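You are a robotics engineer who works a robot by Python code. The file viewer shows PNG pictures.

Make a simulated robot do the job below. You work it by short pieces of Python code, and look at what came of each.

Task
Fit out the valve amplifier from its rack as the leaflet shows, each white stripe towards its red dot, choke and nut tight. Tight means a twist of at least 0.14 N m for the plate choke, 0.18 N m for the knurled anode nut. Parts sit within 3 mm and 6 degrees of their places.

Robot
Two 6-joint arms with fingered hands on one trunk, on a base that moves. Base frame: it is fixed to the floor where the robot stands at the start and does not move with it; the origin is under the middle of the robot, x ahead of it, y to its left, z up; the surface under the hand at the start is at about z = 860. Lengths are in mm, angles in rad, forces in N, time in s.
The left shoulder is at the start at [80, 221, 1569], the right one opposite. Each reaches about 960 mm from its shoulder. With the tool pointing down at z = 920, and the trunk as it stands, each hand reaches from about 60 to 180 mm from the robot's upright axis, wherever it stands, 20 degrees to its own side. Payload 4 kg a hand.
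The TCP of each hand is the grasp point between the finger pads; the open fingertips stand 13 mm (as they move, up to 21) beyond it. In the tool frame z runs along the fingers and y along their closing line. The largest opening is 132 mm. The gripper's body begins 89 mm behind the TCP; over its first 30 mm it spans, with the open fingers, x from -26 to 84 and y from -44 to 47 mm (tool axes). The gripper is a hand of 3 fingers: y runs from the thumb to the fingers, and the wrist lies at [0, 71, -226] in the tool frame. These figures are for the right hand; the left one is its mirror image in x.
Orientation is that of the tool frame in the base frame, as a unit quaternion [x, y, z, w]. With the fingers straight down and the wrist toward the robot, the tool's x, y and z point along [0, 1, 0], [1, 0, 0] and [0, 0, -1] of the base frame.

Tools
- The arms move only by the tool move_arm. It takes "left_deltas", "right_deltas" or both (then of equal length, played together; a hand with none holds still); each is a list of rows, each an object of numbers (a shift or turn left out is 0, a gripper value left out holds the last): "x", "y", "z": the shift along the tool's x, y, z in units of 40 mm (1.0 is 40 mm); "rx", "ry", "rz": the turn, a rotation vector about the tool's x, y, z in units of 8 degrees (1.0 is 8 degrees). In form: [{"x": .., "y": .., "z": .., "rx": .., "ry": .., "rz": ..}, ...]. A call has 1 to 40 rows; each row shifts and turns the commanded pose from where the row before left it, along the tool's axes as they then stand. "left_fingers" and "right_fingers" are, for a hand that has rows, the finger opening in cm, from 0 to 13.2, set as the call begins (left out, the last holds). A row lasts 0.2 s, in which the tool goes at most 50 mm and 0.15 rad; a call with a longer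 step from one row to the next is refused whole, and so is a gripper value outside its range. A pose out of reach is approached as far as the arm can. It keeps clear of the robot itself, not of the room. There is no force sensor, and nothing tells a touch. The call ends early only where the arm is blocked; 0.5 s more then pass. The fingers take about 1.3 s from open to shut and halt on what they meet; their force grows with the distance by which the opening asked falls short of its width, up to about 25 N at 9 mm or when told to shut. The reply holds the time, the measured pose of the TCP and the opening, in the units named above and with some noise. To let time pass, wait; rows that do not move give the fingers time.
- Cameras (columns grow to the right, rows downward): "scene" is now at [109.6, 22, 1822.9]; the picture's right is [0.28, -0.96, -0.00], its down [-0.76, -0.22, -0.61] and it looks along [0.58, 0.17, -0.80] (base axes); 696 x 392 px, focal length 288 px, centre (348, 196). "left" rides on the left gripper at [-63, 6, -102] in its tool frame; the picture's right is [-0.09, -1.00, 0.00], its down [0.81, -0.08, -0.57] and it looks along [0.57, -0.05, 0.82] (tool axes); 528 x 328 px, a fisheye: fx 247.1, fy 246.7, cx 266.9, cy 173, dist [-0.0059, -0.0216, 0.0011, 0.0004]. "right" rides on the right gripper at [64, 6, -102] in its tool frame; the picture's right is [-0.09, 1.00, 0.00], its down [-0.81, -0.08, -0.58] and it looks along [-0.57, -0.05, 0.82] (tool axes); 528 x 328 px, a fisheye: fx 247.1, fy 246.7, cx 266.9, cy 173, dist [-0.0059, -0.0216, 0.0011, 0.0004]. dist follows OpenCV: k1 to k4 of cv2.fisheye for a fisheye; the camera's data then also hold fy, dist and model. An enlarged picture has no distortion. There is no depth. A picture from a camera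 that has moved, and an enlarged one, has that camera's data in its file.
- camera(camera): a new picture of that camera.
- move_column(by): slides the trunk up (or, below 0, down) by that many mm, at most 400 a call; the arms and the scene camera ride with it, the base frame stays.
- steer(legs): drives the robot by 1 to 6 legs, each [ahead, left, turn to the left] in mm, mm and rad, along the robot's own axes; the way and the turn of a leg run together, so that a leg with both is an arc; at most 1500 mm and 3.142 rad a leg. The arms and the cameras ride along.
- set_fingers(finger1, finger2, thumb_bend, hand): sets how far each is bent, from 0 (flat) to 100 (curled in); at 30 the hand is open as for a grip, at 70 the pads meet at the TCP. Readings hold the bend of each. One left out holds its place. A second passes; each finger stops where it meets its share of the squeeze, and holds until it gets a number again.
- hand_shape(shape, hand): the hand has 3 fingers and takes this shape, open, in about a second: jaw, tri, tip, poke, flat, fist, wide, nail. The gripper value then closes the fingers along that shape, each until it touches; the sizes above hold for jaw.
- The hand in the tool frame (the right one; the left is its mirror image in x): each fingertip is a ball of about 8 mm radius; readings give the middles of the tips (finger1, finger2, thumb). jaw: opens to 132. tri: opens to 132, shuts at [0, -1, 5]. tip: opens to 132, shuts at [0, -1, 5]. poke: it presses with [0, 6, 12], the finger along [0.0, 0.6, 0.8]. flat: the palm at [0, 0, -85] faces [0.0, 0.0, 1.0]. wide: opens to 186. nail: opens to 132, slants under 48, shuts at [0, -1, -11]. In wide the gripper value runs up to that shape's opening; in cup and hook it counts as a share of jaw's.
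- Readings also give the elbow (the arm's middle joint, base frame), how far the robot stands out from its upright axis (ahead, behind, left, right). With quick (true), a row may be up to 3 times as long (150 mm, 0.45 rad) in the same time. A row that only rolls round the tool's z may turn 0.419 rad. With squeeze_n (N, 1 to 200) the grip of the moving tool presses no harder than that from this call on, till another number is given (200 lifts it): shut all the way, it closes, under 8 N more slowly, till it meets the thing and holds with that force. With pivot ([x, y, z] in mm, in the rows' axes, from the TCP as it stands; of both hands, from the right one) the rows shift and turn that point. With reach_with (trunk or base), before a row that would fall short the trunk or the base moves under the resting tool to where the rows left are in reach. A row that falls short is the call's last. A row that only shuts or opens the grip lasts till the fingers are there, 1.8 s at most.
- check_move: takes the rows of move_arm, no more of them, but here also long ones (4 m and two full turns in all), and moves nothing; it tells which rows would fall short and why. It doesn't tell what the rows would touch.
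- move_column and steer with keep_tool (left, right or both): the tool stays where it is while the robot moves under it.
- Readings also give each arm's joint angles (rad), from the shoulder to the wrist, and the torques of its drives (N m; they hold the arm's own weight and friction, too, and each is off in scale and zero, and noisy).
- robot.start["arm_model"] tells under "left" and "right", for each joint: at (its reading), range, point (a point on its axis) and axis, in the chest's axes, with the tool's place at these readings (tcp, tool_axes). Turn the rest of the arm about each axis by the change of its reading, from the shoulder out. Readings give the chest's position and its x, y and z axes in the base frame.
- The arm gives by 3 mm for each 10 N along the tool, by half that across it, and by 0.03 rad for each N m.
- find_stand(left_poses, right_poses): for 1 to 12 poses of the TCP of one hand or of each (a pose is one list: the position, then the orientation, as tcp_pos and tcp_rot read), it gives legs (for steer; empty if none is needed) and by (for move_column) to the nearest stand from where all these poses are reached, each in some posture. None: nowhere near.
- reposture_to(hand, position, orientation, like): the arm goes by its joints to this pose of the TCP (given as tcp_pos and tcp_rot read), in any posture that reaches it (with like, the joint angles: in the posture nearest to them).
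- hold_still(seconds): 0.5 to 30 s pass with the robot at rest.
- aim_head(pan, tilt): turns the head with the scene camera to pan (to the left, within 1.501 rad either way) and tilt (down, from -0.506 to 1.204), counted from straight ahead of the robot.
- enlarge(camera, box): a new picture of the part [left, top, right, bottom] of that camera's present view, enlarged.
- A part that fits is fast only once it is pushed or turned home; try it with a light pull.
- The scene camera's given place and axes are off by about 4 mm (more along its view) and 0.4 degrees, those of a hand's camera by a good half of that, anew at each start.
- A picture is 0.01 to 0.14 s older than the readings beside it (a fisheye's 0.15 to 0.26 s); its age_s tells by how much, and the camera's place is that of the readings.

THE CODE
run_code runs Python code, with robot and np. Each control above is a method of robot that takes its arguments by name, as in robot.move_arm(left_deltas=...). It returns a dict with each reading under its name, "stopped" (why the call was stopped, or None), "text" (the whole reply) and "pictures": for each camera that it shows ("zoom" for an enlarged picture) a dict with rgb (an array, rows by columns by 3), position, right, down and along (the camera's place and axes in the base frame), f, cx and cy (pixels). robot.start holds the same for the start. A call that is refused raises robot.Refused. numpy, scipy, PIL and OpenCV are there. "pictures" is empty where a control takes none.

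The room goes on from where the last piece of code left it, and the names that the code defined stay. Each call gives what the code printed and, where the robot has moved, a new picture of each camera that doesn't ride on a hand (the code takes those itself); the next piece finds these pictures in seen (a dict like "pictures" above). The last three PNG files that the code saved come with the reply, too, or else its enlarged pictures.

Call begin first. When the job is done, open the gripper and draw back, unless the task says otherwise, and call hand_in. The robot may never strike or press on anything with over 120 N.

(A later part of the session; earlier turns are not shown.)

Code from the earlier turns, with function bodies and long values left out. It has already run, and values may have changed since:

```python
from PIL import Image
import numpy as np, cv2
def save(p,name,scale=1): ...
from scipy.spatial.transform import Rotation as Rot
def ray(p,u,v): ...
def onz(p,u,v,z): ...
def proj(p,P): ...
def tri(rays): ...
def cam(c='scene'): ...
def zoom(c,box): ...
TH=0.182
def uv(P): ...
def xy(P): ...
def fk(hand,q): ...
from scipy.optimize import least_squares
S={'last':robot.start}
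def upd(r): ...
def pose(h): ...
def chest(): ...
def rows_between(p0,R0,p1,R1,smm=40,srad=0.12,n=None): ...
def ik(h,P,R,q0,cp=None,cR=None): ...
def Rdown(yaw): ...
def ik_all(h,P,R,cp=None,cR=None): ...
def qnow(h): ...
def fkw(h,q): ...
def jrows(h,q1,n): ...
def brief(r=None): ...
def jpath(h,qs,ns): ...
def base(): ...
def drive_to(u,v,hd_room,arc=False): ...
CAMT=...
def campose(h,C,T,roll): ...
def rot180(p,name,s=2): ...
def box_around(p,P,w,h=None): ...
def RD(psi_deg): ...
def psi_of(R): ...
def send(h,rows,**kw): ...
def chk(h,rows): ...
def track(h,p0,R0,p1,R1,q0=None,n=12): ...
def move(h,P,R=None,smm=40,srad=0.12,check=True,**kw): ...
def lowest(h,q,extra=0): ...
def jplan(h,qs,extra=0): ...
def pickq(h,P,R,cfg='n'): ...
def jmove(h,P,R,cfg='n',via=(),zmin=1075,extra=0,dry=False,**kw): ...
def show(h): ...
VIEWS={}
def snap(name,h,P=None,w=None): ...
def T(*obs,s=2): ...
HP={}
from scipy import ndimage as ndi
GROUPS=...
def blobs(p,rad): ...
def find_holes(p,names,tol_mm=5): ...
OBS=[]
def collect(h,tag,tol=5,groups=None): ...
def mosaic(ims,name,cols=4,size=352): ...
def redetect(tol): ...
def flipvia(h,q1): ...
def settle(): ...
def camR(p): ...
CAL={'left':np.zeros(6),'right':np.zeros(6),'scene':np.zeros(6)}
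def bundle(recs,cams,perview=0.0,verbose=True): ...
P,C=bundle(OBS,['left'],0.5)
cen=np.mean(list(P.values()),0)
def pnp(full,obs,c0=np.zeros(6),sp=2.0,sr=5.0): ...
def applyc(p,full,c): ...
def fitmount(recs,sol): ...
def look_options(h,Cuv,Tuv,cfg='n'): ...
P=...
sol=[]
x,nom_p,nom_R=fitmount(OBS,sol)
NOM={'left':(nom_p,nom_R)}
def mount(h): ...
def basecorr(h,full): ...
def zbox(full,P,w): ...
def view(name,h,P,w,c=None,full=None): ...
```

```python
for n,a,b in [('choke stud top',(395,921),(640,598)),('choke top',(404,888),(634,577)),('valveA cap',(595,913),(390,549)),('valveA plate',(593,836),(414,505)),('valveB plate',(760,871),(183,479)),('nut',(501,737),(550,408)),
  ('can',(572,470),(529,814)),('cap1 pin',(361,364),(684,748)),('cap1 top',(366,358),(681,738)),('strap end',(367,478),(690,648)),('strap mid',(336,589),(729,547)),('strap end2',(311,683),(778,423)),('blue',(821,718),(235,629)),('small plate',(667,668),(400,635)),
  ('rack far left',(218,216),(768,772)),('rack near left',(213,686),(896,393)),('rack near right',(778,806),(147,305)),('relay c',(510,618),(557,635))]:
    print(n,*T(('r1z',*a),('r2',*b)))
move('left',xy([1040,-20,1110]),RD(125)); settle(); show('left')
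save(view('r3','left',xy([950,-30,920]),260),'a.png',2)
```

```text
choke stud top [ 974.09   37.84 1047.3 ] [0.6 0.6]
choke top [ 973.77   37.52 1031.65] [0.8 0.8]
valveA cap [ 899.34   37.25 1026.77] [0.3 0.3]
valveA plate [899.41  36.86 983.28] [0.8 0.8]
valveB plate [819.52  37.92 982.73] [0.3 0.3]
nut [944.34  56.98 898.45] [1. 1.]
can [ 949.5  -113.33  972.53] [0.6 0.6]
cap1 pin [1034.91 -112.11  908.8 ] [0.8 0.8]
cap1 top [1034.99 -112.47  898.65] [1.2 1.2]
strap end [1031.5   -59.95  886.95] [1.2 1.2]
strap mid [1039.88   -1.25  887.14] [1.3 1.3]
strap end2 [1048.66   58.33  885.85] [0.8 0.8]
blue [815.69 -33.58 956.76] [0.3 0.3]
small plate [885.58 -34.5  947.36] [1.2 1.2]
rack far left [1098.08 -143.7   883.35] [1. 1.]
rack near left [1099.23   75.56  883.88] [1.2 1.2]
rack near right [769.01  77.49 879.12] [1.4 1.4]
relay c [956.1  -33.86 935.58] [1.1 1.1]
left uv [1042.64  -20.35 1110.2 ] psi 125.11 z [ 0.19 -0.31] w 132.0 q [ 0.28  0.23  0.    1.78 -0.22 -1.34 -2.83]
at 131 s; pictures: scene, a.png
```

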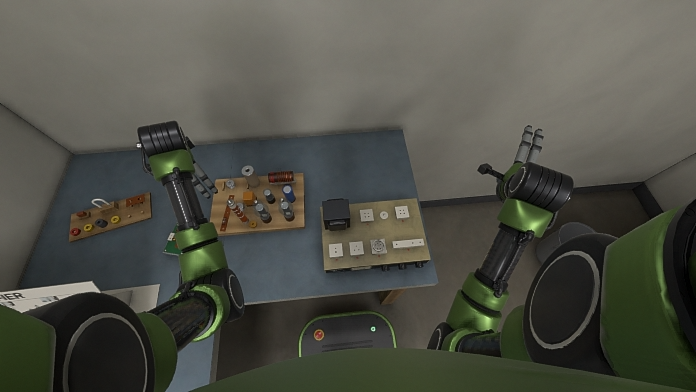

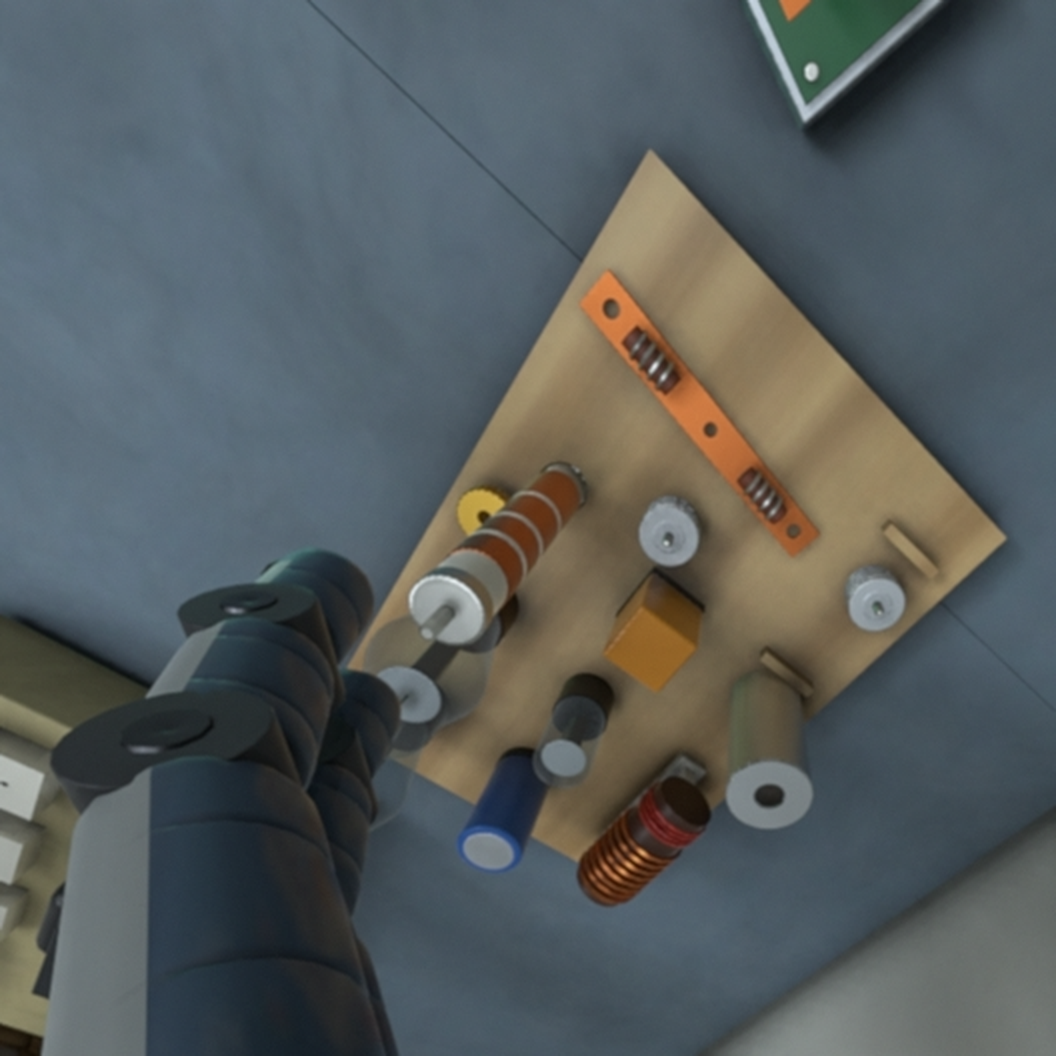

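```python
RK={}
for n,a,b,c in [('choke stud top',(395,921),(640,598),(428,632)),('choke top',(404,888),(634,577),(447,609)),('nut',(501,737),(550,408),(485,517)),
  ('can',(572,470),(529,814),(769,795)),('cap1 top',(366,358),(681,738),(875,603)),('cap2 top',(428,602),None,(669,535)),('strap end',(367,478),(690,648),(794,530)),('strap mid',(336,589),(729,547),(710,429)),('strap end2',(311,683),(778,423),(611,308)),('blue',(821,718),(235,629),(490,849)),('small plate',(667,668),(400,635),(563,758)),
  ('rack far left',(218,216),(768,772),(1007,538)),('rack near left',(213,686),(896,393),(651,149)),('relay c',(510,618),(557,635),(653,650))]:
    o=[('r1z',*a),('r3',*c)]+([('r2',*b)] if b else [])
    P_,e=T(*o); RK[n]=P_; print(n,P_,e)
def tips(h='left'): return np.array(S['last'][h+'_fingertips'])
for sh in ('jaw','tri','tip','nail'):
    upd(robot.hand_shape(shape=sh,hand='left'))
    for w in (6,3,2,0):
        upd(robot.move_arm(left_deltas=[{}],left_fingers=w)); print(sh,w,S['last']['left_grip_width'],tips().tolist(),S['last']['left_bend'])
upd(robot.hand_shape(shape='jaw',hand='left'))
```

```text
choke stud top [ 974.43   36.95 1046.74] [1.1 1.4 1. ]
choke top [ 974.13   37.03 1031.07] [1.  1.  1.1]
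nut [944.55  56.61 898.02] [1.  0.9 1.3]
can [ 949.7  -113.43  972.11] [0.5 0.5 0.8]
cap1 top [1034.73 -112.42  899.04] [1.3 0.3 1. ]
cap2 top [995.31 -13.73 901.64] [0.1 0.1]
strap end [1031.8   -60.04  886.55] [1.  0.4 1.4]
strap mid [1040.15   -1.16  886.74] [1.2 0.4 1.5]
strap end2 [1048.83   58.21  885.64] [0.7 0.4 0.9]
blue [815.85 -33.96 955.62] [0.9 1.5 0.9]
small plate [885.77 -34.5  946.51] [0.9 0.8 1.6]
rack far left [1097.88 -143.7   883.66] [1.1 0.2 0.9]
rack near left [1099.26   75.04  883.91] [1.2 0.9 1.3]
relay c [956.69 -34.74 934.93] [1.2 1.8 1.7]
jaw 6 60.0 [[-12.0, 38.3, 4.9], [12.2, 38.1, 5.1], [0.2, -38.5, 4.1]] [52.0, 52.0, 51.0]
jaw 3 30.0 [[-12.3, 21.2, 3.7], [12.2, 21.1, 4.1], [0.2, -21.8, 3.9]] [63.0, 63.0, 61.0]
jaw 2 21.9 [[-11.9, 18.8, 5.3], [12.0, 17.6, 4.8], [-0.3, -18.4, 2.6]] [64.0, 64.0, 64.0]
jaw 0 0.0 [[-12.3, 1.8, 3.6], [11.5, 2.1, 4.4], [-0.1, 0.1, 1.0]] [73.0, 72.0, 72.0]
tri 6 59.3 [[-12.3, 36.9, 4.7], [11.8, 36.4, 4.9], [-0.4, -39.0, 3.8]] [52.0, 52.0, 52.0]
tri 3 28.8 [[-11.9, 21.9, 4.3], [11.8, 22.6, 4.8], [-0.7, -21.9, 3.6]] [62.0, 62.0, 61.0]
tri 2 20.6 [[-12.3, 17.5, 4.6], [12.7, 18.6, 4.8], [-0.2, -18.6, 3.8]] [64.0, 64.0, 64.0]
tri 0 0.1 [[-12.8, 1.0, 4.1], [11.5, 0.8, 4.3], [-0.3, -3.0, 0.8]] [73.0, 73.0, 74.0]
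tip 6 59.6 [[-12.1, 38.6, 5.0], [12.4, 37.7, 5.0], [-0.5, -39.4, 3.4]] [52.0, 52.0, 52.0]
tip 3 30.3 [[-12.3, 22.4, 3.8], [11.6, 21.9, 3.6], [-0.3, -21.0, 2.7]] [62.0, 62.0, 62.0]
tip 2 19.0 [[-11.9, 17.0, 3.7], [11.6, 15.9, 5.1], [-0.3, -17.5, 4.2]] [65.0, 65.0, 64.0]
tip 0 0.0 [[-12.4, 2.3, 2.6], [12.0, 1.7, 3.4], [0.1, -1.1, 0.4]] [73.0, 73.0, 74.0]
nail 6 61.4 [[-11.4, 32.5, -2.1], [11.2, 33.1, -1.7], [0.1, -31.7, -4.4]] [56.0, 57.0, 48.0]
nail 3 29.7 [[-11.8, 22.9, -11.3], [12.2, 22.9, -11.5], [1.0, -24.0, -11.6]] [66.0, 66.0, 48.0]
nail 2 19.8 [[-12.7, 16.0, -11.7], [12.2, 16.3, -11.0], [-0.6, -18.0, -12.0]] [70.0, 70.0, 49.0]
nail 0 0.2 [[-12.4, 2.8, -13.0], [12.2, 3.9, -12.4], [0.2, -0.7, -15.9]] [78.0, 78.0, 63.0]
at 159 s; pictures: scene
```

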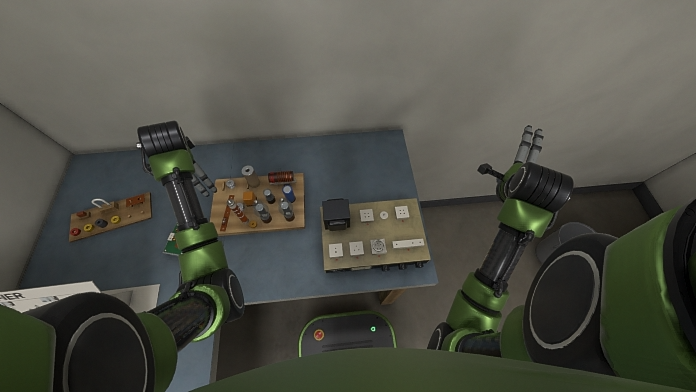

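```python
def diam(name,p1,p2,z,s=2):
    a=onz(VIEWS[name],p1[0]/s,p1[1]/s,z); b=onz(VIEWS[name],p2[0]/s,p2[1]/s,z); return np.linalg.norm(a-b)
print('choke',diam('r2',(599,577),(670,577),1031),'nut',diam('r2',(521,408),(579,408),898),'can',diam('r2',(488,814),(571,814),972),'cap',diam('r3',(847,603),(904,603),899),'blue',diam('r3',(458,846),(523,850),953),'relay',diam('r2',(524,608),(593,611),935),'bulb',diam('r2',(358,480),(488,485),965),'neck',diam('r2',(358,515),(452,520),1005),'small',diam('r2',(371,637),(433,637),952))
def lookpose(h,Cuv,Tuv,off=10,rolls=(180,),cfg='n'):
    out=[]
    for roll in rolls:
        P,R=campose(h,xy(Cuv),xy(Tuv),np.radians(roll))
        c=CAMT[h]; ax=R@c['right']; dR=Rot.from_rotvec(-ax*np.radians(off)).as_matrix()
        R=dR@R; P=xy(Cuv)-R@c['pos']
        for q,m in ik_all(h,P,R):
            out.append((roll,P,R,q,m))
    return out
for Cuv in [(470,340,1060),(400,320,1060),(230,100,1060),(250,170,1060)]:
    print(Cuv)
    for roll,P,R,q,m in lookpose('right',Cuv,(493,77,935),rolls=(90,135,180,225,270)):
        print('  ',roll,uv(P),q,round(m,2),np.round(lowest('right',q)))
```

```text
choke 21.491379208375946 nut 25.39529215054893 can 40.65108184914429 cap 28.61333008879672 blue 34.08980557608188 relay 31.665748757934765 bulb 48.10750037051782 neck 30.404014914563703 small 27.49605184836222
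(470, 340, 1060)
   90 [ 494.06  233.68 1006.92] [-1.44 -0.51  0.    1.55 -1.78 -1.77 -1.34] 0.24 [928. 183.]
   90 [ 494.06  233.68 1006.92] [-1.44 -0.51  0.    1.55  1.36  1.77  1.8 ] 0.24 [928. 183.]
   90 [ 494.06  233.68 1006.92] [ 1.7  -0.97  0.    1.55  1.78 -1.76  0.31] 0.17 [929. 182.]
   90 [ 494.06  233.68 1006.92] [ 1.7  -0.97  0.    1.55 -1.36  1.76 -2.83] 0.17 [929. 182.]
   135 [ 491.41  228.76 1016.79] [-1.23 -0.54  0.    1.85 -1.43 -1.81 -0.93] 0.19 [952. 183.]
   135 [ 491.41  228.76 1016.79] [-1.23 -0.54  0.    1.85  1.71  1.81  2.21] 0.19 [952. 183.]
   180 [ 481.77  225.54 1021.8 ] [-0.83 -0.66  0.    2.12 -0.99 -1.56 -0.59] 0.44 [1007.  203.]
   180 [ 481.77  225.54 1021.8 ] [-0.83 -0.66  0.    2.12  2.16  1.56  2.55] 0.44 [1007.  203.]
   225 [ 470.78  225.89 1019.03] [-0.09 -0.75  0.    2.21 -0.3  -1.09 -0.79] 0.35 [961. 202.]
   225 [ 470.78  225.89 1019.03] [-0.09 -0.75  0.    2.21  2.84  1.09  2.35] 0.03 [960. 202.]
   270 [ 464.89  229.63 1010.09] [ 0.66 -0.69  0.    2.05  0.48 -1.29 -1.27] 0.47 [927. 187.]
   270 [ 464.89  229.63 1010.09] [ 0.66 -0.69  0.    2.05 -2.66  1.29  1.87] 0.2 [927. 187.]
(400, 320, 1060)
   90 [ 452.24  224.67 1006.31] [-0.98 -0.72  0.    1.61 -2.23 -1.27 -0.97] 0.43 [928. 178.]
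   90 [ 452.24  224.67 1006.31] [-0.98 -0.72  0.    1.61  0.91  1.27  2.18] 0.43 [928. 178.]
   135 [ 451.06  219.16 1016.15] [-0.89 -0.76  0.    1.93 -1.64 -1.23 -0.83] 0.39 [952. 161.]
   135 [ 451.06  219.16 1016.15] [-0.89 -0.76  0.    1.93  1.5   1.23  2.32] 0.39 [952. 161.]
   180 [ 442.68  213.38 1021.15] [-0.2  -0.77  0.    2.17 -0.9  -0.77 -1.1 ] 0.38 [1007.  169.]
   180 [ 442.68  213.38 1021.15] [-0.2  -0.77  0.    2.17  2.24  0.77  2.04] 0.38 [1007.  169.]
   225 [ 432.01  210.72 1018.38] [ 0.44 -0.63  0.    2.17  0.09 -1.08 -1.71] 0.4 [960. 199.]
   270 [ 425.3   212.73 1009.47] [ 0.8  -0.45  0.    1.94  0.46 -1.59 -1.59] 0.42 [926. 176.]
   270 [ 425.3   212.73 1009.47] [ 0.8  -0.45  0.    1.94 -2.68  1.59  1.56] 0.18 [926. 175.]
(230, 100, 1060)
   135 [ 343.26  101.78 1016.79] [ 0.83 -0.03  0.    1.45  1.5  -1.59  1.76] 0.41 [951.  39.]
   135 [ 343.26  101.78 1016.79] [ 0.83 -0.03  0.    1.45 -1.64  1.59 -1.39] 0.41 [951.  39.]
   180 [ 344.77   91.72 1021.8 ] [ 0.67 -0.01  0.    1.64  0.96 -1.35  2.65] 0.35 [1006.    5.]
   180 [ 344.77   91.72 1021.8 ] [ 0.67 -0.01  0.    1.64 -2.19  1.35 -0.49] 0.66 [1006.    5.]
   225 [ 342.51   80.96 1019.03] [ 0.54  0.2   0.    1.44  0.47 -1.55 -2.89] 0.12 [960.  20.]
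   225 [ 342.51   80.96 1019.03] [ 0.54  0.2   0.    1.44 -2.68  1.55  0.26] 0.19 [959.  20.]
   270 [ 337.81   75.81 1010.09] [ 0.51  0.5   0.    0.85  0.24 -1.76 -2.4 ] 0.25 [927.  44.]
(250, 170, 1060)
   90 [ 355.85  145.24 1006.31] [ 0.98 -0.09  0.    1.24  1.69 -1.98  0.94] 0.03 [927. 128.]
   90 [ 355.85  145.24 1006.31] [ 0.98 -0.09  0.    1.24 -1.45  1.98 -2.2 ] 0.03 [927. 128.]
   135 [ 359.17  140.68 1016.15] [ 0.9  -0.29  0.    1.68  1.53 -1.39  1.75] 0.61 [951.  71.]
   135 [ 359.17  140.68 1016.15] [ 0.9  -0.29  0.    1.68 -1.61  1.39 -1.39] 0.61 [951.  71.]
   180 [ 357.87  130.59 1021.15] [ 0.71 -0.23  0.    1.86  0.89 -1.16  2.8 ] 0.21 [1006.   46.]
   180 [ 357.87  130.59 1021.15] [ 0.71 -0.23  0.    1.86 -2.25  1.16 -0.35] 0.61 [1006.   46.]
   225 [ 352.73  120.87 1018.38] [ 0.6  -0.    0.    1.68  0.43 -1.5  -2.68] 0.32 [959.  67.]
   225 [ 352.73  120.87 1018.38] [ 0.6  -0.    0.    1.68 -2.71  1.5   0.46] 0.15 [959.  67.]
   270 [ 346.75  117.22 1009.47] [ 0.61  0.25  0.    1.24  0.31 -1.84 -2.19] 0.17 [926. 107.]
   270 [ 346.75  117.22 1009.47] [ 0.61  0.25  0.    1.24 -2.84  1.84  0.95] 0.03 [926. 107.]
at 159 s; pictures: none, as the robot has not moved
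```

```python
def look(Cuv,Tuv,off=10,roll=180,zmin=975,h='right',dry=False,via=()):
    o=[a for a in lookpose(h,Cuv,Tuv,off,(roll,)) if a[3][5]<0 and a[4]>0.03]
    if not o: raise RuntimeError('no look pose')
    _,P,R,q,m=min(o,key=lambda a:np.abs(a[3]-qnow(h)).sum())
    qq,mm=track(h,*pose(h),P,R)
    if qq is not None and mm>0.05 and np.abs(qq-q).max()<0.1 and not via and not dry:
        move(h,P,R)
    else:
        rows,lo,vm=jplan(h,list(via)+[q]); print('joint path',q,'low',round(lo))
        if dry: return
        if lo<zmin: raise RuntimeError('low')
        chk(h,rows); send(h,rows); move(h,P,R)
    settle()
def locate(h,tol=6,groups=None,quiet=False):
    """pose correction of the camera from the socket holes"""
    full=cam(h); c0=basecorr(h,full); H,W=full['rgb'].shape[:2]; f0=applyc(full,full,c0); pics={}
    for g,names in GROUPS.items():
        if (groups and g not in groups) or g in S.get('covered',()): continue
        Pm=np.mean([HP[k] for k in names],0); c=proj(f0,Pm); w=88 if h!='scene' else 64
        if (Pm-full['position'])@full['along']<=0 or not(15<c[0]<W-15 and 12<c[1]<H-12): continue
        pics[g]=zoom(h,[max(0,c[0]-w/2),max(0,c[1]-w/2),min(W,c[0]+w/2),min(H,c[1]+w/2)])
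    c=c0
    for it,t in enumerate((tol,1.5)):
        obs={}
        for g,p in pics.items():
            f=find_holes(applyc(p,full,c),GROUPS[g],t)
            if it==0 and len(f)<min(2,len(GROUPS[g])): continue
            for k,px in f.items(): obs[k]=ray(p,*px)[1]
        if len(obs)<2: print('locate: too few holes'); return full,c0,obs
        c,e=pnp(full,obs,c0,*((0.6,1.5) if h in NOM else (3,6)))
    if not quiet: print('locate',h,len(obs),''.join(sorted(set(k[0] for k in obs))),'d',c-c0,'rms %.2f'%e)
    return full,c,obs
look((430,340,1050),(493,77,935),dry=True)
look((430,340,1050),(493,77,935)); show('right')
full,c,obs=locate('right',8); RO=[dict(full=full,tcp=pose('right'),obs=obs)]
save(full,'a.png',2)
STUD=np.mean([HP[k] for k in GROUPS['A']+GROUPS['B']],0); print(uv(STUD))
save(view('f1','right',STUD,90,c,full),'b.png',2)
```

```text
joint path [-0.61 -0.77  0.    2.13 -1.05 -1.18 -0.66] low 1002
Traceback (most recent call last):
  File "code38", line 35, in <module>
    look((430,340,1050),(493,77,935)); show('right')
    ~~~~^^^^^^^^^^^^^^^^^^^^^^^^^^^^^
  File "code38", line 8, in look
    move(h,P,R)
    ~~~~^^^^^^^
  File "code20", line 27, in move
    if check: chk(h,rows)
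              ~~~^^^^^^^^
  File "code20", line 14, in chk
    if 'every row' not in t: raise RuntimeError(t)
                             ^^^^^^^^^^^^^^^^^^^^^
RuntimeError: right hand would fall short: row 5, 6, 7, 8, 9, 10, 11, 12, 13, 14, 15, 16 (row 5: the arm would meet the robot's body; short by 16.0 mm and 0.087 rad; another posture of the arm reaches the last pose; with reach_with the robot looks for a place from which the rows are in reach)
right fingertips at the last pose, as now bent (base frame): [[474.0, 345.0, 998.0], [483.0, 330.0, 1014.0], [347.0, 269.0, 1016.0]]
at 159 s; pictures: scene
```

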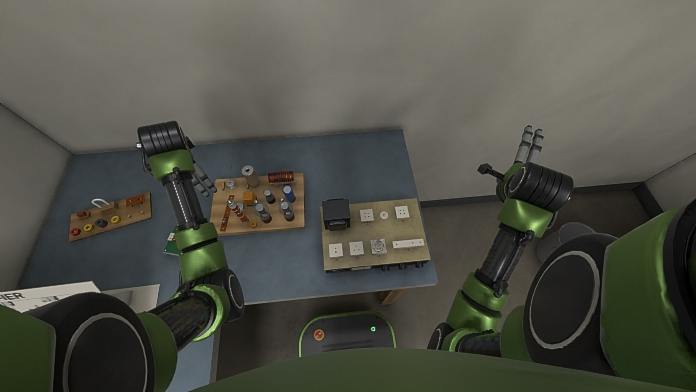

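```python
def look(Cuv,Tuv,off=10,roll=180,zmin=975,h='right',vias=((),)):
    o=[a for a in lookpose(h,Cuv,Tuv,off,(roll,)) if a[3][5]<0 and a[4]>0.03]
    if not o: raise RuntimeError('no look pose')
    _,P,R,q,m=min(o,key=lambda a:np.abs(a[3]-qnow(h)).sum())
    err=''
    qq,mm=track(h,*pose(h),P,R)
    if qq is not None and mm>0.05 and np.abs(qq-q).max()<0.1 and vias==((),):
        try: move(h,P,R); settle(); return
        except RuntimeError as e: err+=str(e)[:160]
    for via in vias:
        rows,lo,vm=jplan(h,list(via)+[q])
        try:
            if lo<zmin: raise RuntimeError('low %d'%lo)
            chk(h,rows)
        except RuntimeError as e: err+=' | '+str(e)[:200]; continue
        send(h,rows); move(h,P,R); settle(); return
    raise RuntimeError(err)
look((430,340,1050),(493,77,935),vias=([[-0.1,-0.3,0,2.3,-0.3,-1.5,-0.2]],[[-0.3,-0.3,0,2.3,-0.3,-1.5,-0.2]])); show('right')
full,c,obs=locate('right',8); RO=[dict(full=full,tcp=pose('right'),obs=obs)]
save(full,'a.png',2)
STUD=np.mean([HP[k] for k in GROUPS['A']+GROUPS['B']],0); print(uv(STUD))
save(view('f1','right',STUD,90,c,full),'b.png',2)
```

```text
right uv [ 459.1   227.16 1016.8 ] psi 17.33 z [  8.73 -37.48] w 132.2 q [-0.64 -0.77  0.    2.13 -1.06 -1.2  -0.64]
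locate right 5 LS d [ 1.47 -0.79  3.96  1.35  4.45  3.64] rms 0.04
[493.41  76.49 931.5 ]
at 166 s; pictures: scene, a.png, b.png
```

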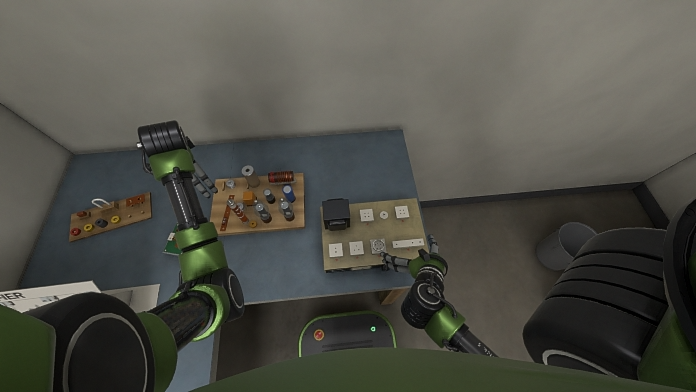

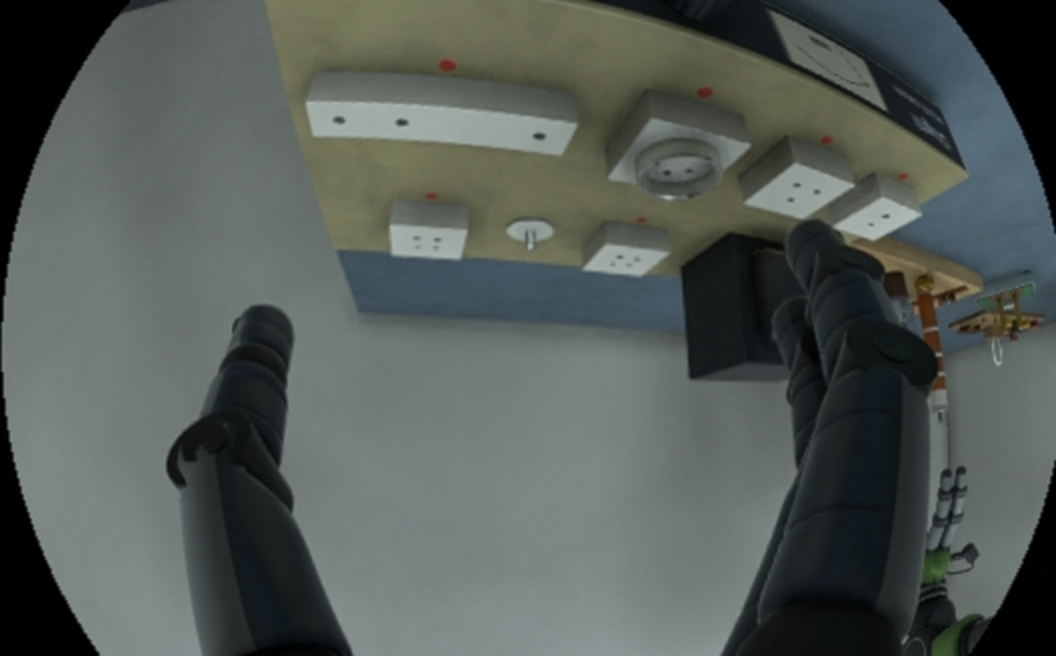

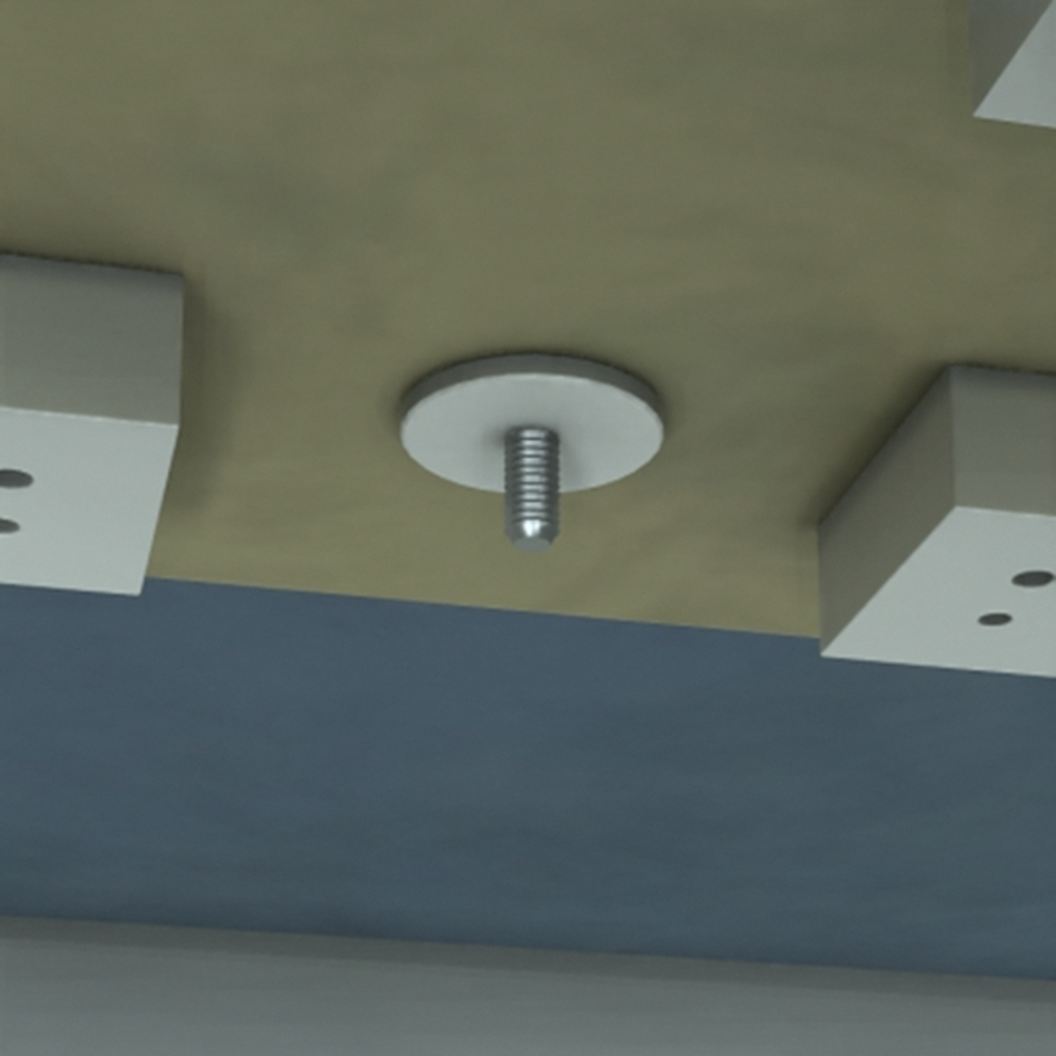

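```python
def blobs(p,rad,asp=1.0):
    g=np.asarray(p['rgb']).astype(float).mean(2); g=ndi.gaussian_filter(g,0.8)
    k=int(rad*3.2)|1
    bg=cv2.morphologyEx(g.astype(np.float32),cv2.MORPH_CLOSE,cv2.getStructuringElement(cv2.MORPH_ELLIPSE,(k,k)))
    d=(bg-g)/np.maximum(bg,1); lab,n=ndi.label((d>0.14)&(bg>60)); out=[]
    for i,sl in enumerate(ndi.find_objects(lab)):
        m=lab[sl]==i+1; dd=d[sl]*m; m2=dd>0.42*dd.max(); m2=ndi.binary_fill_holes(m2); a=m2.sum()
        if a<8 or not(0.35*np.pi*rad**2*asp<a<2.8*np.pi*rad**2*asp): continue
        ys,xs=np.nonzero(m2); ev=np.linalg.eigvalsh(np.cov(xs,ys))
        if ev[0]<0.45*asp**2*ev[1] or a<0.9*4*np.pi*np.sqrt(ev[0]*ev[1]): continue
        out.append((xs.mean()+sl[1].start,ys.mean()+sl[0].start))
    return np.array(out).reshape(-1,2)
def find_holes(p,names,tol_mm=5):
    Pm=np.mean([HP[k] for k in names],0); d=Pm-p['position']; sc=p['f']/(d@p['along'])
    B=blobs(p,2.2*sc,abs(d[2])/np.linalg.norm(d)); pr=np.array([proj(p,HP[k]) for k in names])
    if len(B)==0: return {}
    best=None
    for b in B:
        for q in pr:
            sh=b-q
            if np.linalg.norm(sh)>tol_mm*sc: continue
            D=np.linalg.norm(pr[:,None]+sh-B[None],axis=2); ok=D.min(1)<0.8*sc
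            s=(ok.sum(),-np.linalg.norm(sh))
            if best is None or s>best[0]: best=(s,ok,D.argmin(1))
    if best is None: return {}
    return {k:B[j] for k,o,j in zip(names,best[1],best[2]) if o}
def projv(p,Q):
    q=Q-np.array(p['position']); z=q@p['along']
    return np.stack([p['cx']+p['f']*(q@p['right'])/z,p['cy']+p['f']*(q@p['down'])/z],-1)
def plane_img(p,X,e1,e2,r1,r2,res=12,marks=(),circles=(),gain=True,lab0=(0,0),grid=5):
    """picture resampled on the plane X + a e1 + b e2; a to the right, b up"""
    a=np.arange(r1[0],r1[1],1/res); b=np.arange(r2[1],r2[0],-1/res)
    Q=X+a[None,:,None]*e1+b[:,None,None]*e2; m=projv(p,Q).astype(np.float32)
    im=cv2.remap(np.asarray(p['rgb']).astype(np.uint8),m[...,0],m[...,1],cv2.INTER_CUBIC)
    if gain:
        hi=np.percentile(im,99.3); im=(255*np.clip(im/max(hi,1),0,1)**0.75).astype(np.uint8)
    n=np.cross(e1,e2); o=np.array(p['position'])
    def to(W):
        d=W-o; I=o+d*((X-o)@n)/(d@n)-X; return (int(round((I@e1-r1[0])*res*16)),int(round((r2[1]-I@e2)*res*16)))
    for t in range(int(np.ceil((r1[0]+lab0[0])/1)),int(r1[1]+lab0[0])+1):
        x=int((t-lab0[0]-r1[0])*res); L=14 if t%grid==0 else 6; cv2.line(im,(x,0),(x,L),(255,255,0),1)
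        if t%(grid*2)==0: cv2.putText(im,str(t),(x-10,28),0,0.45,(255,255,0),1,cv2.LINE_AA)
    for t in range(int(np.ceil(r2[0]+lab0[1])),int(r2[1]+lab0[1])+1):
        y=int((r2[1]-t+lab0[1])*res); L=14 if t%grid==0 else 6; cv2.line(im,(0,y),(L,y),(255,255,0),1)
        if t%(grid*2)==0: cv2.putText(im,str(t),(16,y+5),0,0.45,(255,255,0),1,cv2.LINE_AA)
    for W in marks: cv2.circle(im,to(W),32,(255,0,0),-1,cv2.LINE_AA,4)
    for c in circles:
        W,r=c[:2]; col=c[2] if len(c)>2 else (0,255,0)
        for t in np.linspace(0,2*np.pi,max(12,int(r*3)),endpoint=False): cv2.circle(im,to(W+r*np.array([np.cos(t),np.sin(t),0])),14,col,-1,cv2.LINE_AA,4)
    return im
def side(p,X,half=25,zr=(-20,30),res=12,**kw):
    d=X-p['position']; d[2]=0; d/=np.linalg.norm(d); e1=np.array([d[1],-d[0],0]); S['e1']=e1
    print('side view',p.get('cam'),'right=uv',uv(e1)[:2],'elev %.0f'%np.degrees(np.arctan2(p['position'][2]-X[2],np.linalg.norm((X-p['position'])[:2]))),'res',res)
    return plane_img(p,X,e1,np.array([0,0,1.]),(-half,half),zr,res,lab0=(0,X[2]),**kw)
def top(p,X,half=25,res=12,**kw):
    # as seen from the front: -u to the right, -v up
    return plane_img(p,X,xy([-1,0,0.]),xy([0,-1,0.]),(-half,half),(-half,half),res,**kw)
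def put(ims,name):
    H=max(i.shape[0] for i in ims); M=np.zeros((H,sum(i.shape[1]+4 for i in ims),3),np.uint8); x=0
    for i in ims: M[:i.shape[0],x:x+i.shape[1]]=i; x+=i.shape[1]+4
    Image.fromarray(M).save(name)
full,c,obs=locate('right',8); RO=[dict(full=full,tcp=pose('right'),obs=obs)]; CAL['right']=c.copy()
X=STUD.copy(); X[2]=920
i1=side(view('f1','right',X,90,c,full),X,half=25,zr=(-20,20))
look((300,260,1050),(493,77,935),vias=((),[[-0.1,-0.3,0,2.1,-0.3,-1.2,-0.2]])); show('right')
full,c,obs=locate('right',8); RO.append(dict(full=full,tcp=pose('right'),obs=obs))
i2=side(view('f2','right',X,90,c,full),X,half=25,zr=(-20,20))
put([i1,i2],'a.png')
```

```text
locate right 18 ABCLRS d [ 1.57 -1.17  3.96 -0.55  3.63  4.05] rms 0.10
side view right right=uv [-0.97 -0.23] elev 26 res 12
Traceback (most recent call last):
  File "code40", line 66, in <module>
    look((300,260,1050),(493,77,935),vias=((),[[-0.1,-0.3,0,2.1,-0.3,-1.2,-0.2]])); show('right')
    ~~~~^^^^^^^^^^^^^^^^^^^^^^^^^^^^^^^^^^^^^^^^^^^^^^^^^^^^^^^^^^^^^^^^^^^^^^^^^^
  File "code39", line 4, in look
    if not o: raise RuntimeError('no look pose')
              ^^^^^^^^^^^^^^^^^^^^^^^^^^^^^^^^^^
RuntimeError: no look pose
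at 166 s; pictures: 280_zoom.png, 281_zoom.png, 282_zoom.png
```

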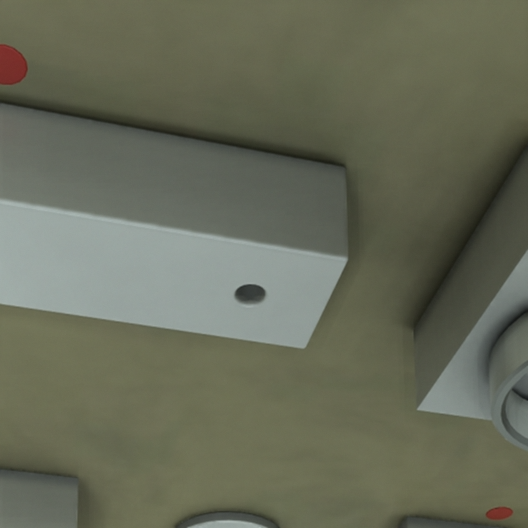

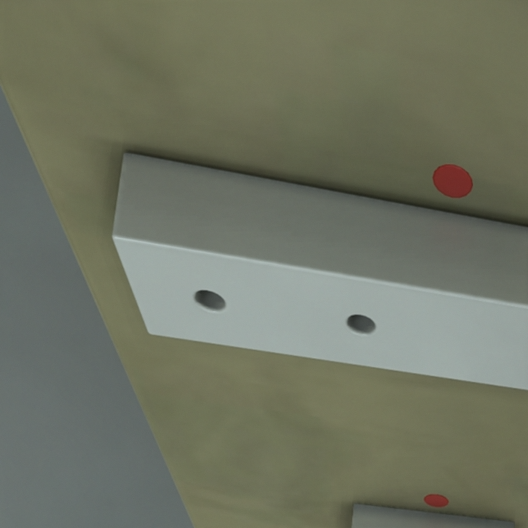

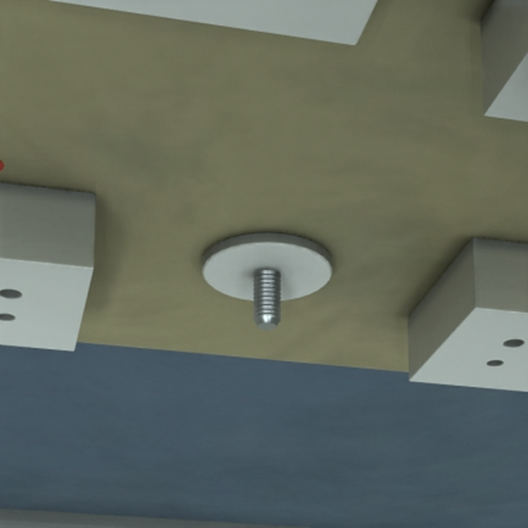

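```python
def look(Cuv,Tuv,off=10,roll=180,zmin=975,h='right',vias=((),),cfg=None):
    o=[a for a in lookpose(h,Cuv,Tuv,off,(roll,)) if a[4]>0.03 and (cfg is None or (a[3][5]<0)==(cfg=='n'))]
    if not o: raise RuntimeError('no look pose')
    _,P,R,q,m=min(o,key=lambda a:np.abs(a[3]-qnow(h)).sum())
    err=''
    qq,mm=track(h,*pose(h),P,R)
    if qq is not None and mm>0.05 and np.abs(qq-q).max()<0.1 and vias==((),):
        try: move(h,P,R); settle(); return
        except RuntimeError as e: err+=str(e)[:160]
    for via in vias:
        rows,lo,vm=jplan(h,list(via)+[q])
        try:
            if lo<zmin: raise RuntimeError('low %d'%lo)
            chk(h,rows)
        except RuntimeError as e: err+=' | '+str(e)[:200]; continue
        send(h,rows); move(h,P,R); settle(); return
    raise RuntimeError(err)
for cfg in 'np':
  for via in ([],[[-0.1,-0.3,0,2.3,-0.3,-1.3,0.3]],[[-0.1,-0.3,0,2.1,-1.5,-0.4,-0.5]]):
    o=[a for a in lookpose('right',(230,110,1060),(493,77,935)) if (a[3][5]<0)==(cfg=='n')]
    rows,lo,vm=jplan('right',via+[o[0][3]]); print(cfg,via,len(rows),round(lo),robot.check_move(right_deltas=rows[:40])['text'][:150])
```

```text
n [] 46 889 every row is in reach
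right fingertips at the last pose, as now bent (base frame): [[272.0, 249.0, 948.0], [291.0, 262.0, 953.0], [362.0, 130.0, 952.0
n [[-0.1, -0.3, 0, 2.3, -0.3, -1.3, 0.3]] 48 978 every row is in reach
right fingertips at the last pose, as now bent (base frame): [[233.0, 193.0, 991.0], [250.0, 209.0, 990.0], [344.0, 94.0, 996.0]
n [[-0.1, -0.3, 0, 2.1, -1.5, -0.4, -0.5]] 58 960 every row is in reach
right fingertips at the last pose, as now bent (base frame): [[108.0, 111.0, 1096.0], [109.0, 129.0, 1080.0], [211.0, 46.0, 1009
p [] 19 1003 every row is in reach
right fingertips at the last pose, as now bent (base frame): [[307.0, 225.0, 1003.0], [325.0, 228.0, 1018.0], [334.0, 79.0, 1020
p [[-0.1, -0.3, 0, 2.3, -0.3, -1.3, 0.3]] 47 1003 every row is in reach
right fingertips at the last pose, as now bent (base frame): [[422.0, 95.0, 1136.0], [433.0, 99.0, 1157.0], [369.0, -28.0, 1202.
p [[-0.1, -0.3, 0, 2.1, -1.5, -0.4, -0.5]] 24 1003 every row is in reach
right fingertips at the last pose, as now bent (base frame): [[307.0, 225.0, 1003.0], [325.0, 228.0, 1018.0], [333.0, 79.0, 1020
at 166 s; pictures: scene
```

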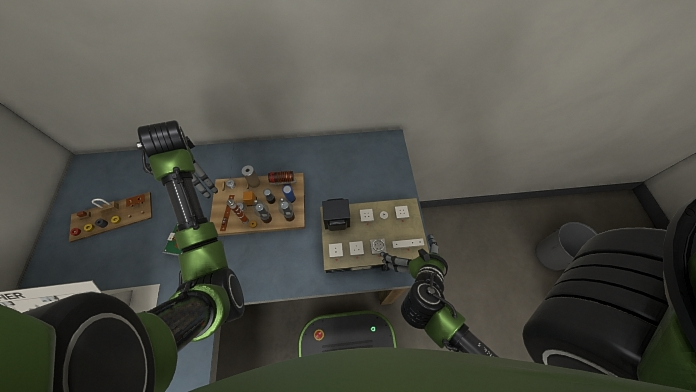

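```python
look((230,110,1060),(493,77,935),cfg='p'); show('right')
full,c,obs=locate('right',6); RO.append(dict(full=full,tcp=pose('right'),obs=obs))
i2=side(view('f2','right',X,90,c,full),X,half=25,zr=(-20,20))
put([i1,i2],'a.png')
```

```text
right uv [ 344.98   96.05 1020.4 ] psi 86.64 z [36.34 -4.76] w 132.2 q [ 0.68 -0.04  0.    1.68 -2.19  1.34 -0.47]
locate right 16 ABCLR d [-0.73  0.48  0.34 -2.15 -0.87 -0.66] rms 0.07
side view right right=uv [-0.13 -0.99] elev 28 res 12
at 172 s; pictures: scene, a.png
```

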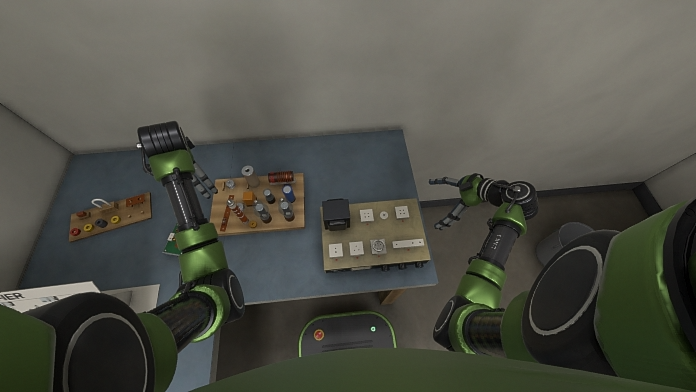

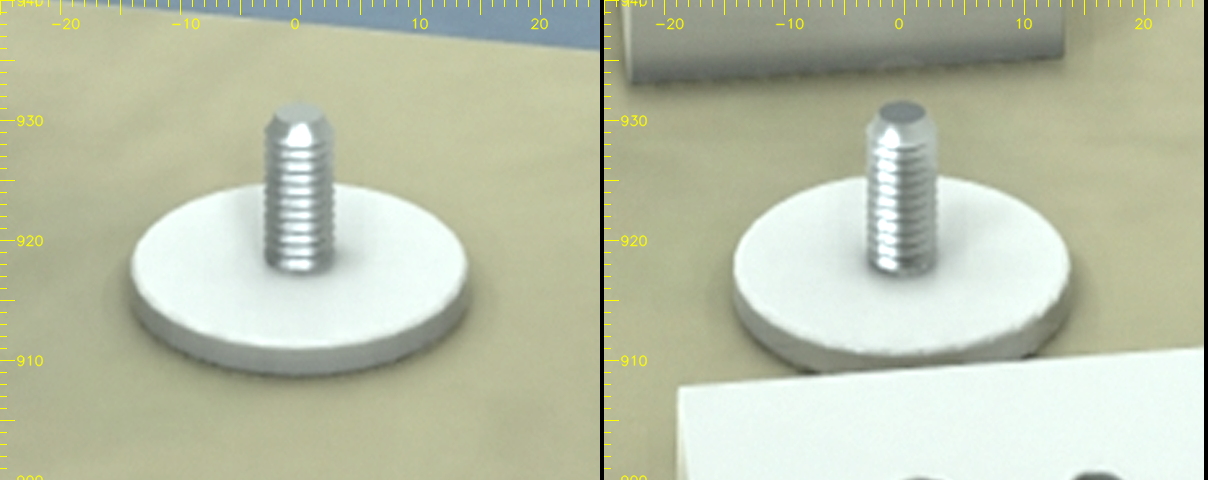

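```python
STUD[2]=930.6
HOME=[0.1,0.1,0,2.0,0,-1.6,0]
def tcp_for(X,psi,off=(0,0,0)):
    R=RD(psi); return np.array(X)-R@np.array(off,float),R
P,R=tcp_for(xy([974.1,37.0,1110]),20,(0,2,0))
jmove('left',P,R,via=[HOME],zmin=1070)
P,R=tcp_for(xy([974.1,37.0,1070]),20,(0,2,0))
move('left',P,R,left_fingers=5.0); settle(); move('left',P,R); settle(); show('left')
X=xy([974.1,37.0,1031])
p=view('k1','left',X,150); save(p,'b.png')
put([top(p,X,25,10,circles=[(X,10.5)],marks=[X,X+[0,0,16]]),np.asarray(p['rgb'])],'a.png')
```

```text
left uv [ 972.6    35.55 1070.2 ] psi 20.08 z [ 0.18 -0.15] w 49.1 q [ 0.37  0.17  0.    1.73  0.73 -1.83  1.77]
at 185 s; pictures: scene, b.png, a.png
```

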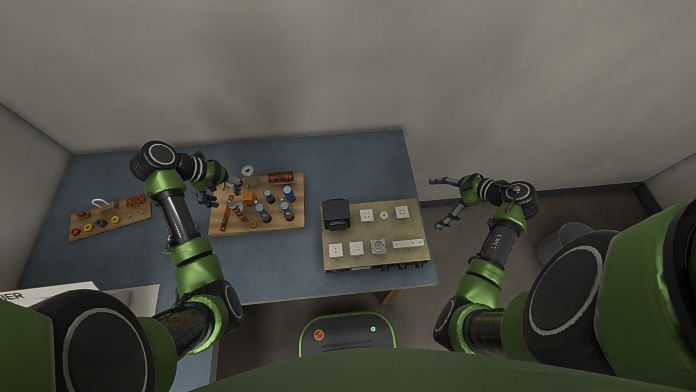

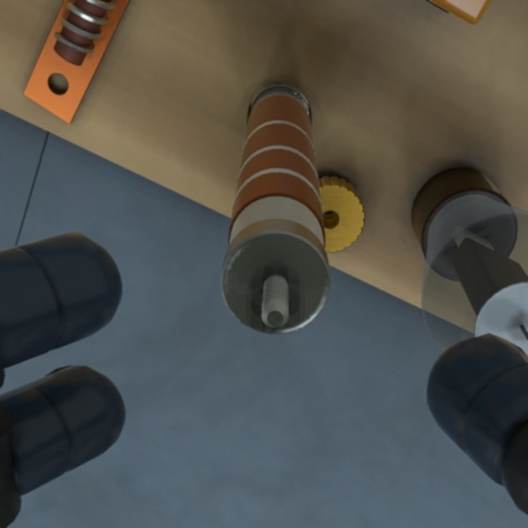

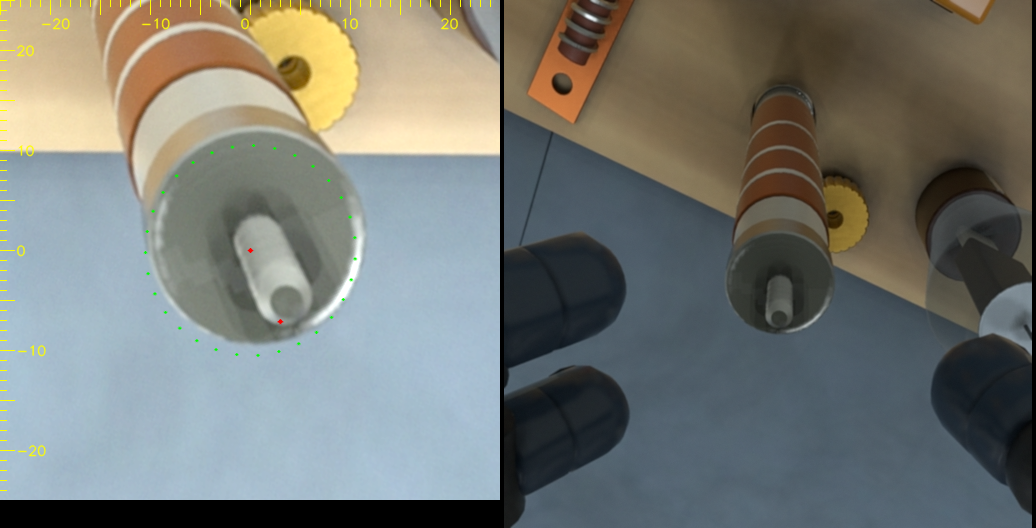

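```python
def tcp_from_cam(h,p):
    mp,mR=mount(h); R=camR(p)@mR.T; return np.array(p['position'])-R@mp,R
def best(h='left',fid=False):
    if fid: full,c,obs=locate(h,3)
    else: full=cam(h); c=basecorr(h,full)
    return tcp_from_cam(h,applyc(full,full,c))
def rel(h,dP=(0,0,0),dR=None,smm=20,srad=0.1,n=None,p0=None,**kw):
    """shift by dP (base axes) and turn by dR (base axes) about the TCP"""
    p,R=p0 or pose(h); R1=R if dR is None else dR@R
    return send(h,rows_between(p,R,p+np.array(dP,float),R1,smm,srad,n),**kw)
def go(h,P,R,cur=None,smm=20,srad=0.1,n=None,**kw):
    p0,R0=cur or best(h); rows=rows_between(p0,R0,np.array(P,float),R,smm,srad,n); chk(h,rows); return send(h,rows,**kw)
def torq(h='left'): return np.array(S['last'][h+'_joint torques'])
cur=tcp_from_cam('left',p); print(uv(cur[0]))
P,R=tcp_for(xy([973.3,35.6,1007.5]),20,(0,2,0))
go('left',P,R,cur,smm=12); settle(); show('left'); print(torq())
save(view('k2','left',xy([973.3,35.6,1000]),200),'a.png')
upd(robot.move_arm(left_deltas=[{}],left_fingers=0,squeeze_n=15)); settle(); show('left'); print(tips(),torq())
save(view('k3','left',xy([973.3,35.6,1000]),200),'b.png')
```

```text
[ 972.45   35.73 1070.64]
left uv [ 971.65   33.69 1009.5 ] psi 19.83 z [ 0.17 -0.15] w 49.1 q [ 0.37  0.16  0.    1.57  0.7  -1.7   1.65]
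[ 0.27 12.72 -0.22  6.52  0.41  0.02 -0.05]
left uv [ 971.83   34.17 1007.8 ] psi 19.83 z [ 0.17 -0.15] w 12.2 q [ 0.37  0.16  0.    1.57  0.7  -1.7   1.65]
[[-12.1  13.    5.6]
 [ 12.2  16.2   5.8]
 [  0.6 -13.5   4.4]] [ 0.16 13.77  0.43  6.29  0.53  0.15 -0.14]
at 190 s; pictures: scene, a.png, b.png
```

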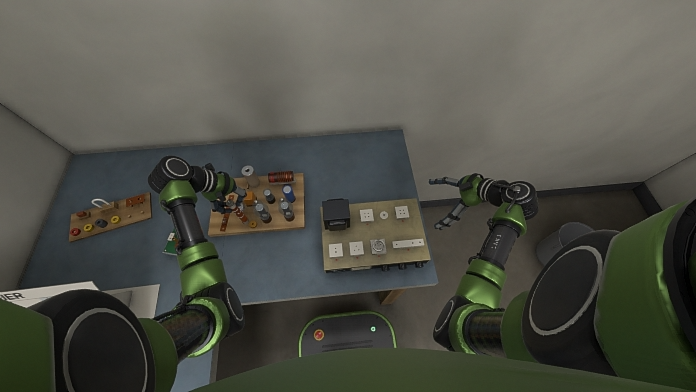

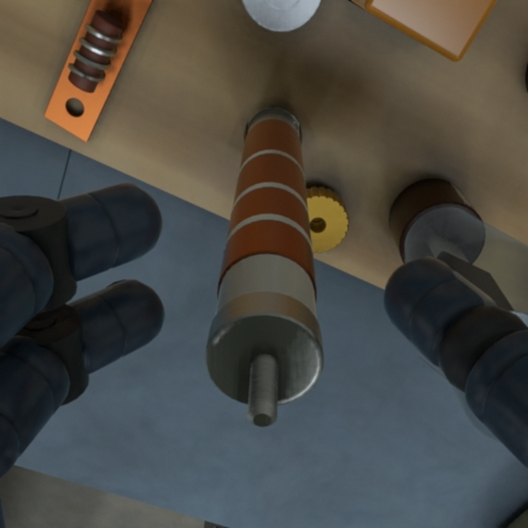

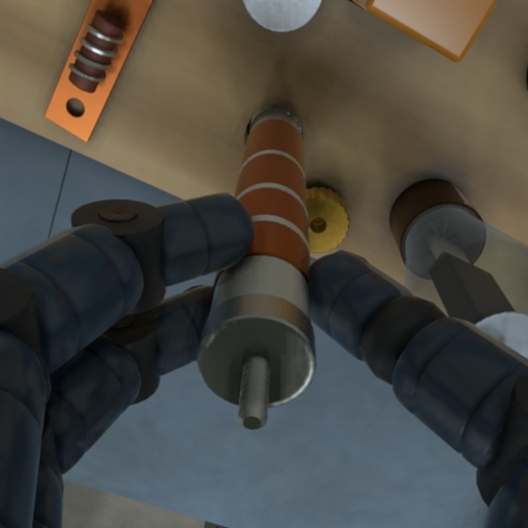

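```python
OB={'board':('b',769,1100,-145,78,884),'vA':('c',899.4,37.3,25,1028),'vB':('c',819.5,37.9,25,1028),'blue':('c',815.8,-34,18,957),'small':('c',885.8,-34.5,15,962),
'relay':('c',956.5,-34.5,24,936),'can':('c',949.7,-113.4,21,973),'coil':('b',785,900,-137,-90,950),'cap1':('c',1034.8,-112.4,14,912),'cap2':('c',995.3,-13.7,14,912),'nut':('c',944.5,56.6,13,899),
'chassis':('b',360,705,18,262,917),'sockets':('b',380,690,54,212,932),'ring':('c',530.5,186.5,19,941),'trafo':('b',606,700,22,135,1003),'leaflet':('b',1222,1660,225,435,1210),'bench':('b',333,1690,-345,310,861),'wall':('b',-2000,3000,-900,-335,3000),'pcb':('b',1120,1240,20,170,920)}
def clear_pts(W,rad,skip=()):
    U=np.c_[W[:,0]*np.cos(TH)+W[:,1]*np.sin(TH),-W[:,0]*np.sin(TH)+W[:,1]*np.cos(TH),W[:,2]]; res=(1e9,'')
    for n,o in OB.items():
        if n in skip: continue
        if o[0]=='c': dh=np.hypot(U[:,0]-o[1],U[:,1]-o[2])-o[3]
        else:
            a=np.maximum(o[1]-U[:,0],U[:,0]-o[2]); b=np.maximum(o[3]-U[:,1],U[:,1]-o[4]); dh=np.hypot(np.maximum(a,0),np.maximum(b,0))+np.minimum(np.maximum(a,b),0)
        dz=U[:,2]-o[-1]; d=np.hypot(np.maximum(dh,0),np.maximum(dz,0))+np.minimum(np.maximum(dh,dz),0)-rad
        if d.min()<res[0]: res=(float(d.min()),n)
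    return res
def hand_model(h,w,held=None):
    s=-1 if h=='left' else 1; t=w/2+8; k=max(t+14,42); pts=[]
    for x,sg in ((12,1),(-12,1),(0,-1)):
        pts+=[(x,sg*t,4.5,8.5),(x,sg*(t+k)/2,-12,10),(x,sg*k,-30,12),(x,sg*max(k-4,42),-60,12)]
    pts+=[(0,0,-110,48),(s*64,6,-102,22),(0,25,-160,48),(0,71,-226,60)]
    return np.array(pts+(held or []),float)
def path_clear(h,poses,held=None,skip=(),w=None):
    M=hand_model(h,S['last'][h+'_grip_width'] if w is None else w,held)
    return min((clear_pts(p+M[:,:3]@R.T,M[:,3],skip)+(i,) for i,(p,R) in enumerate(poses)))
def row_poses(p,R,rows):
    out=[]
    for r in rows:
        p=p+R@np.array([r.get(k,0) for k in 'xyz'])*40; R=R@Rot.from_rotvec(np.radians(8*np.array([r.get(k,0) for k in('rx','ry','rz')]))).as_matrix(); out.append((p,R))
    return out
rel('left',(0,0,30),smm=4); settle(); show('left'); print(torq())
rel('left',(0,0,40),smm=10); settle(); show('left'); print(torq(),tips())
p=view('k4','left',xy([973.3,35.6,1000]),200); save(p,'a.png')
upd(robot.aim_head(pan=0.2,tilt=1.1)); save(view('s','scene',xy([973,36,980]),100),'b.png')
```

```text
left uv [ 971.58   34.42 1038.  ] psi 19.83 z [ 0.17 -0.15] w 12.2 q [ 0.37  0.16  0.    1.65  0.71 -1.77  1.71]
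[-0.11 13.39  0.2   6.21  0.5   0.08 -0.06]
left uv [ 971.34   34.26 1078.5 ] psi 19.83 z [ 0.17 -0.15] w 12.2 q [ 0.37  0.18  0.    1.74  0.73 -1.85  1.78]
[ 0.62 13.48  0.13  6.6   0.62  0.24 -0.12] [[-12.1  13.    5.6]
 [ 12.2  16.2   5.8]
 [  0.6 -13.5   4.4]]
at 195 s; pictures: scene, a.png, b.png
```

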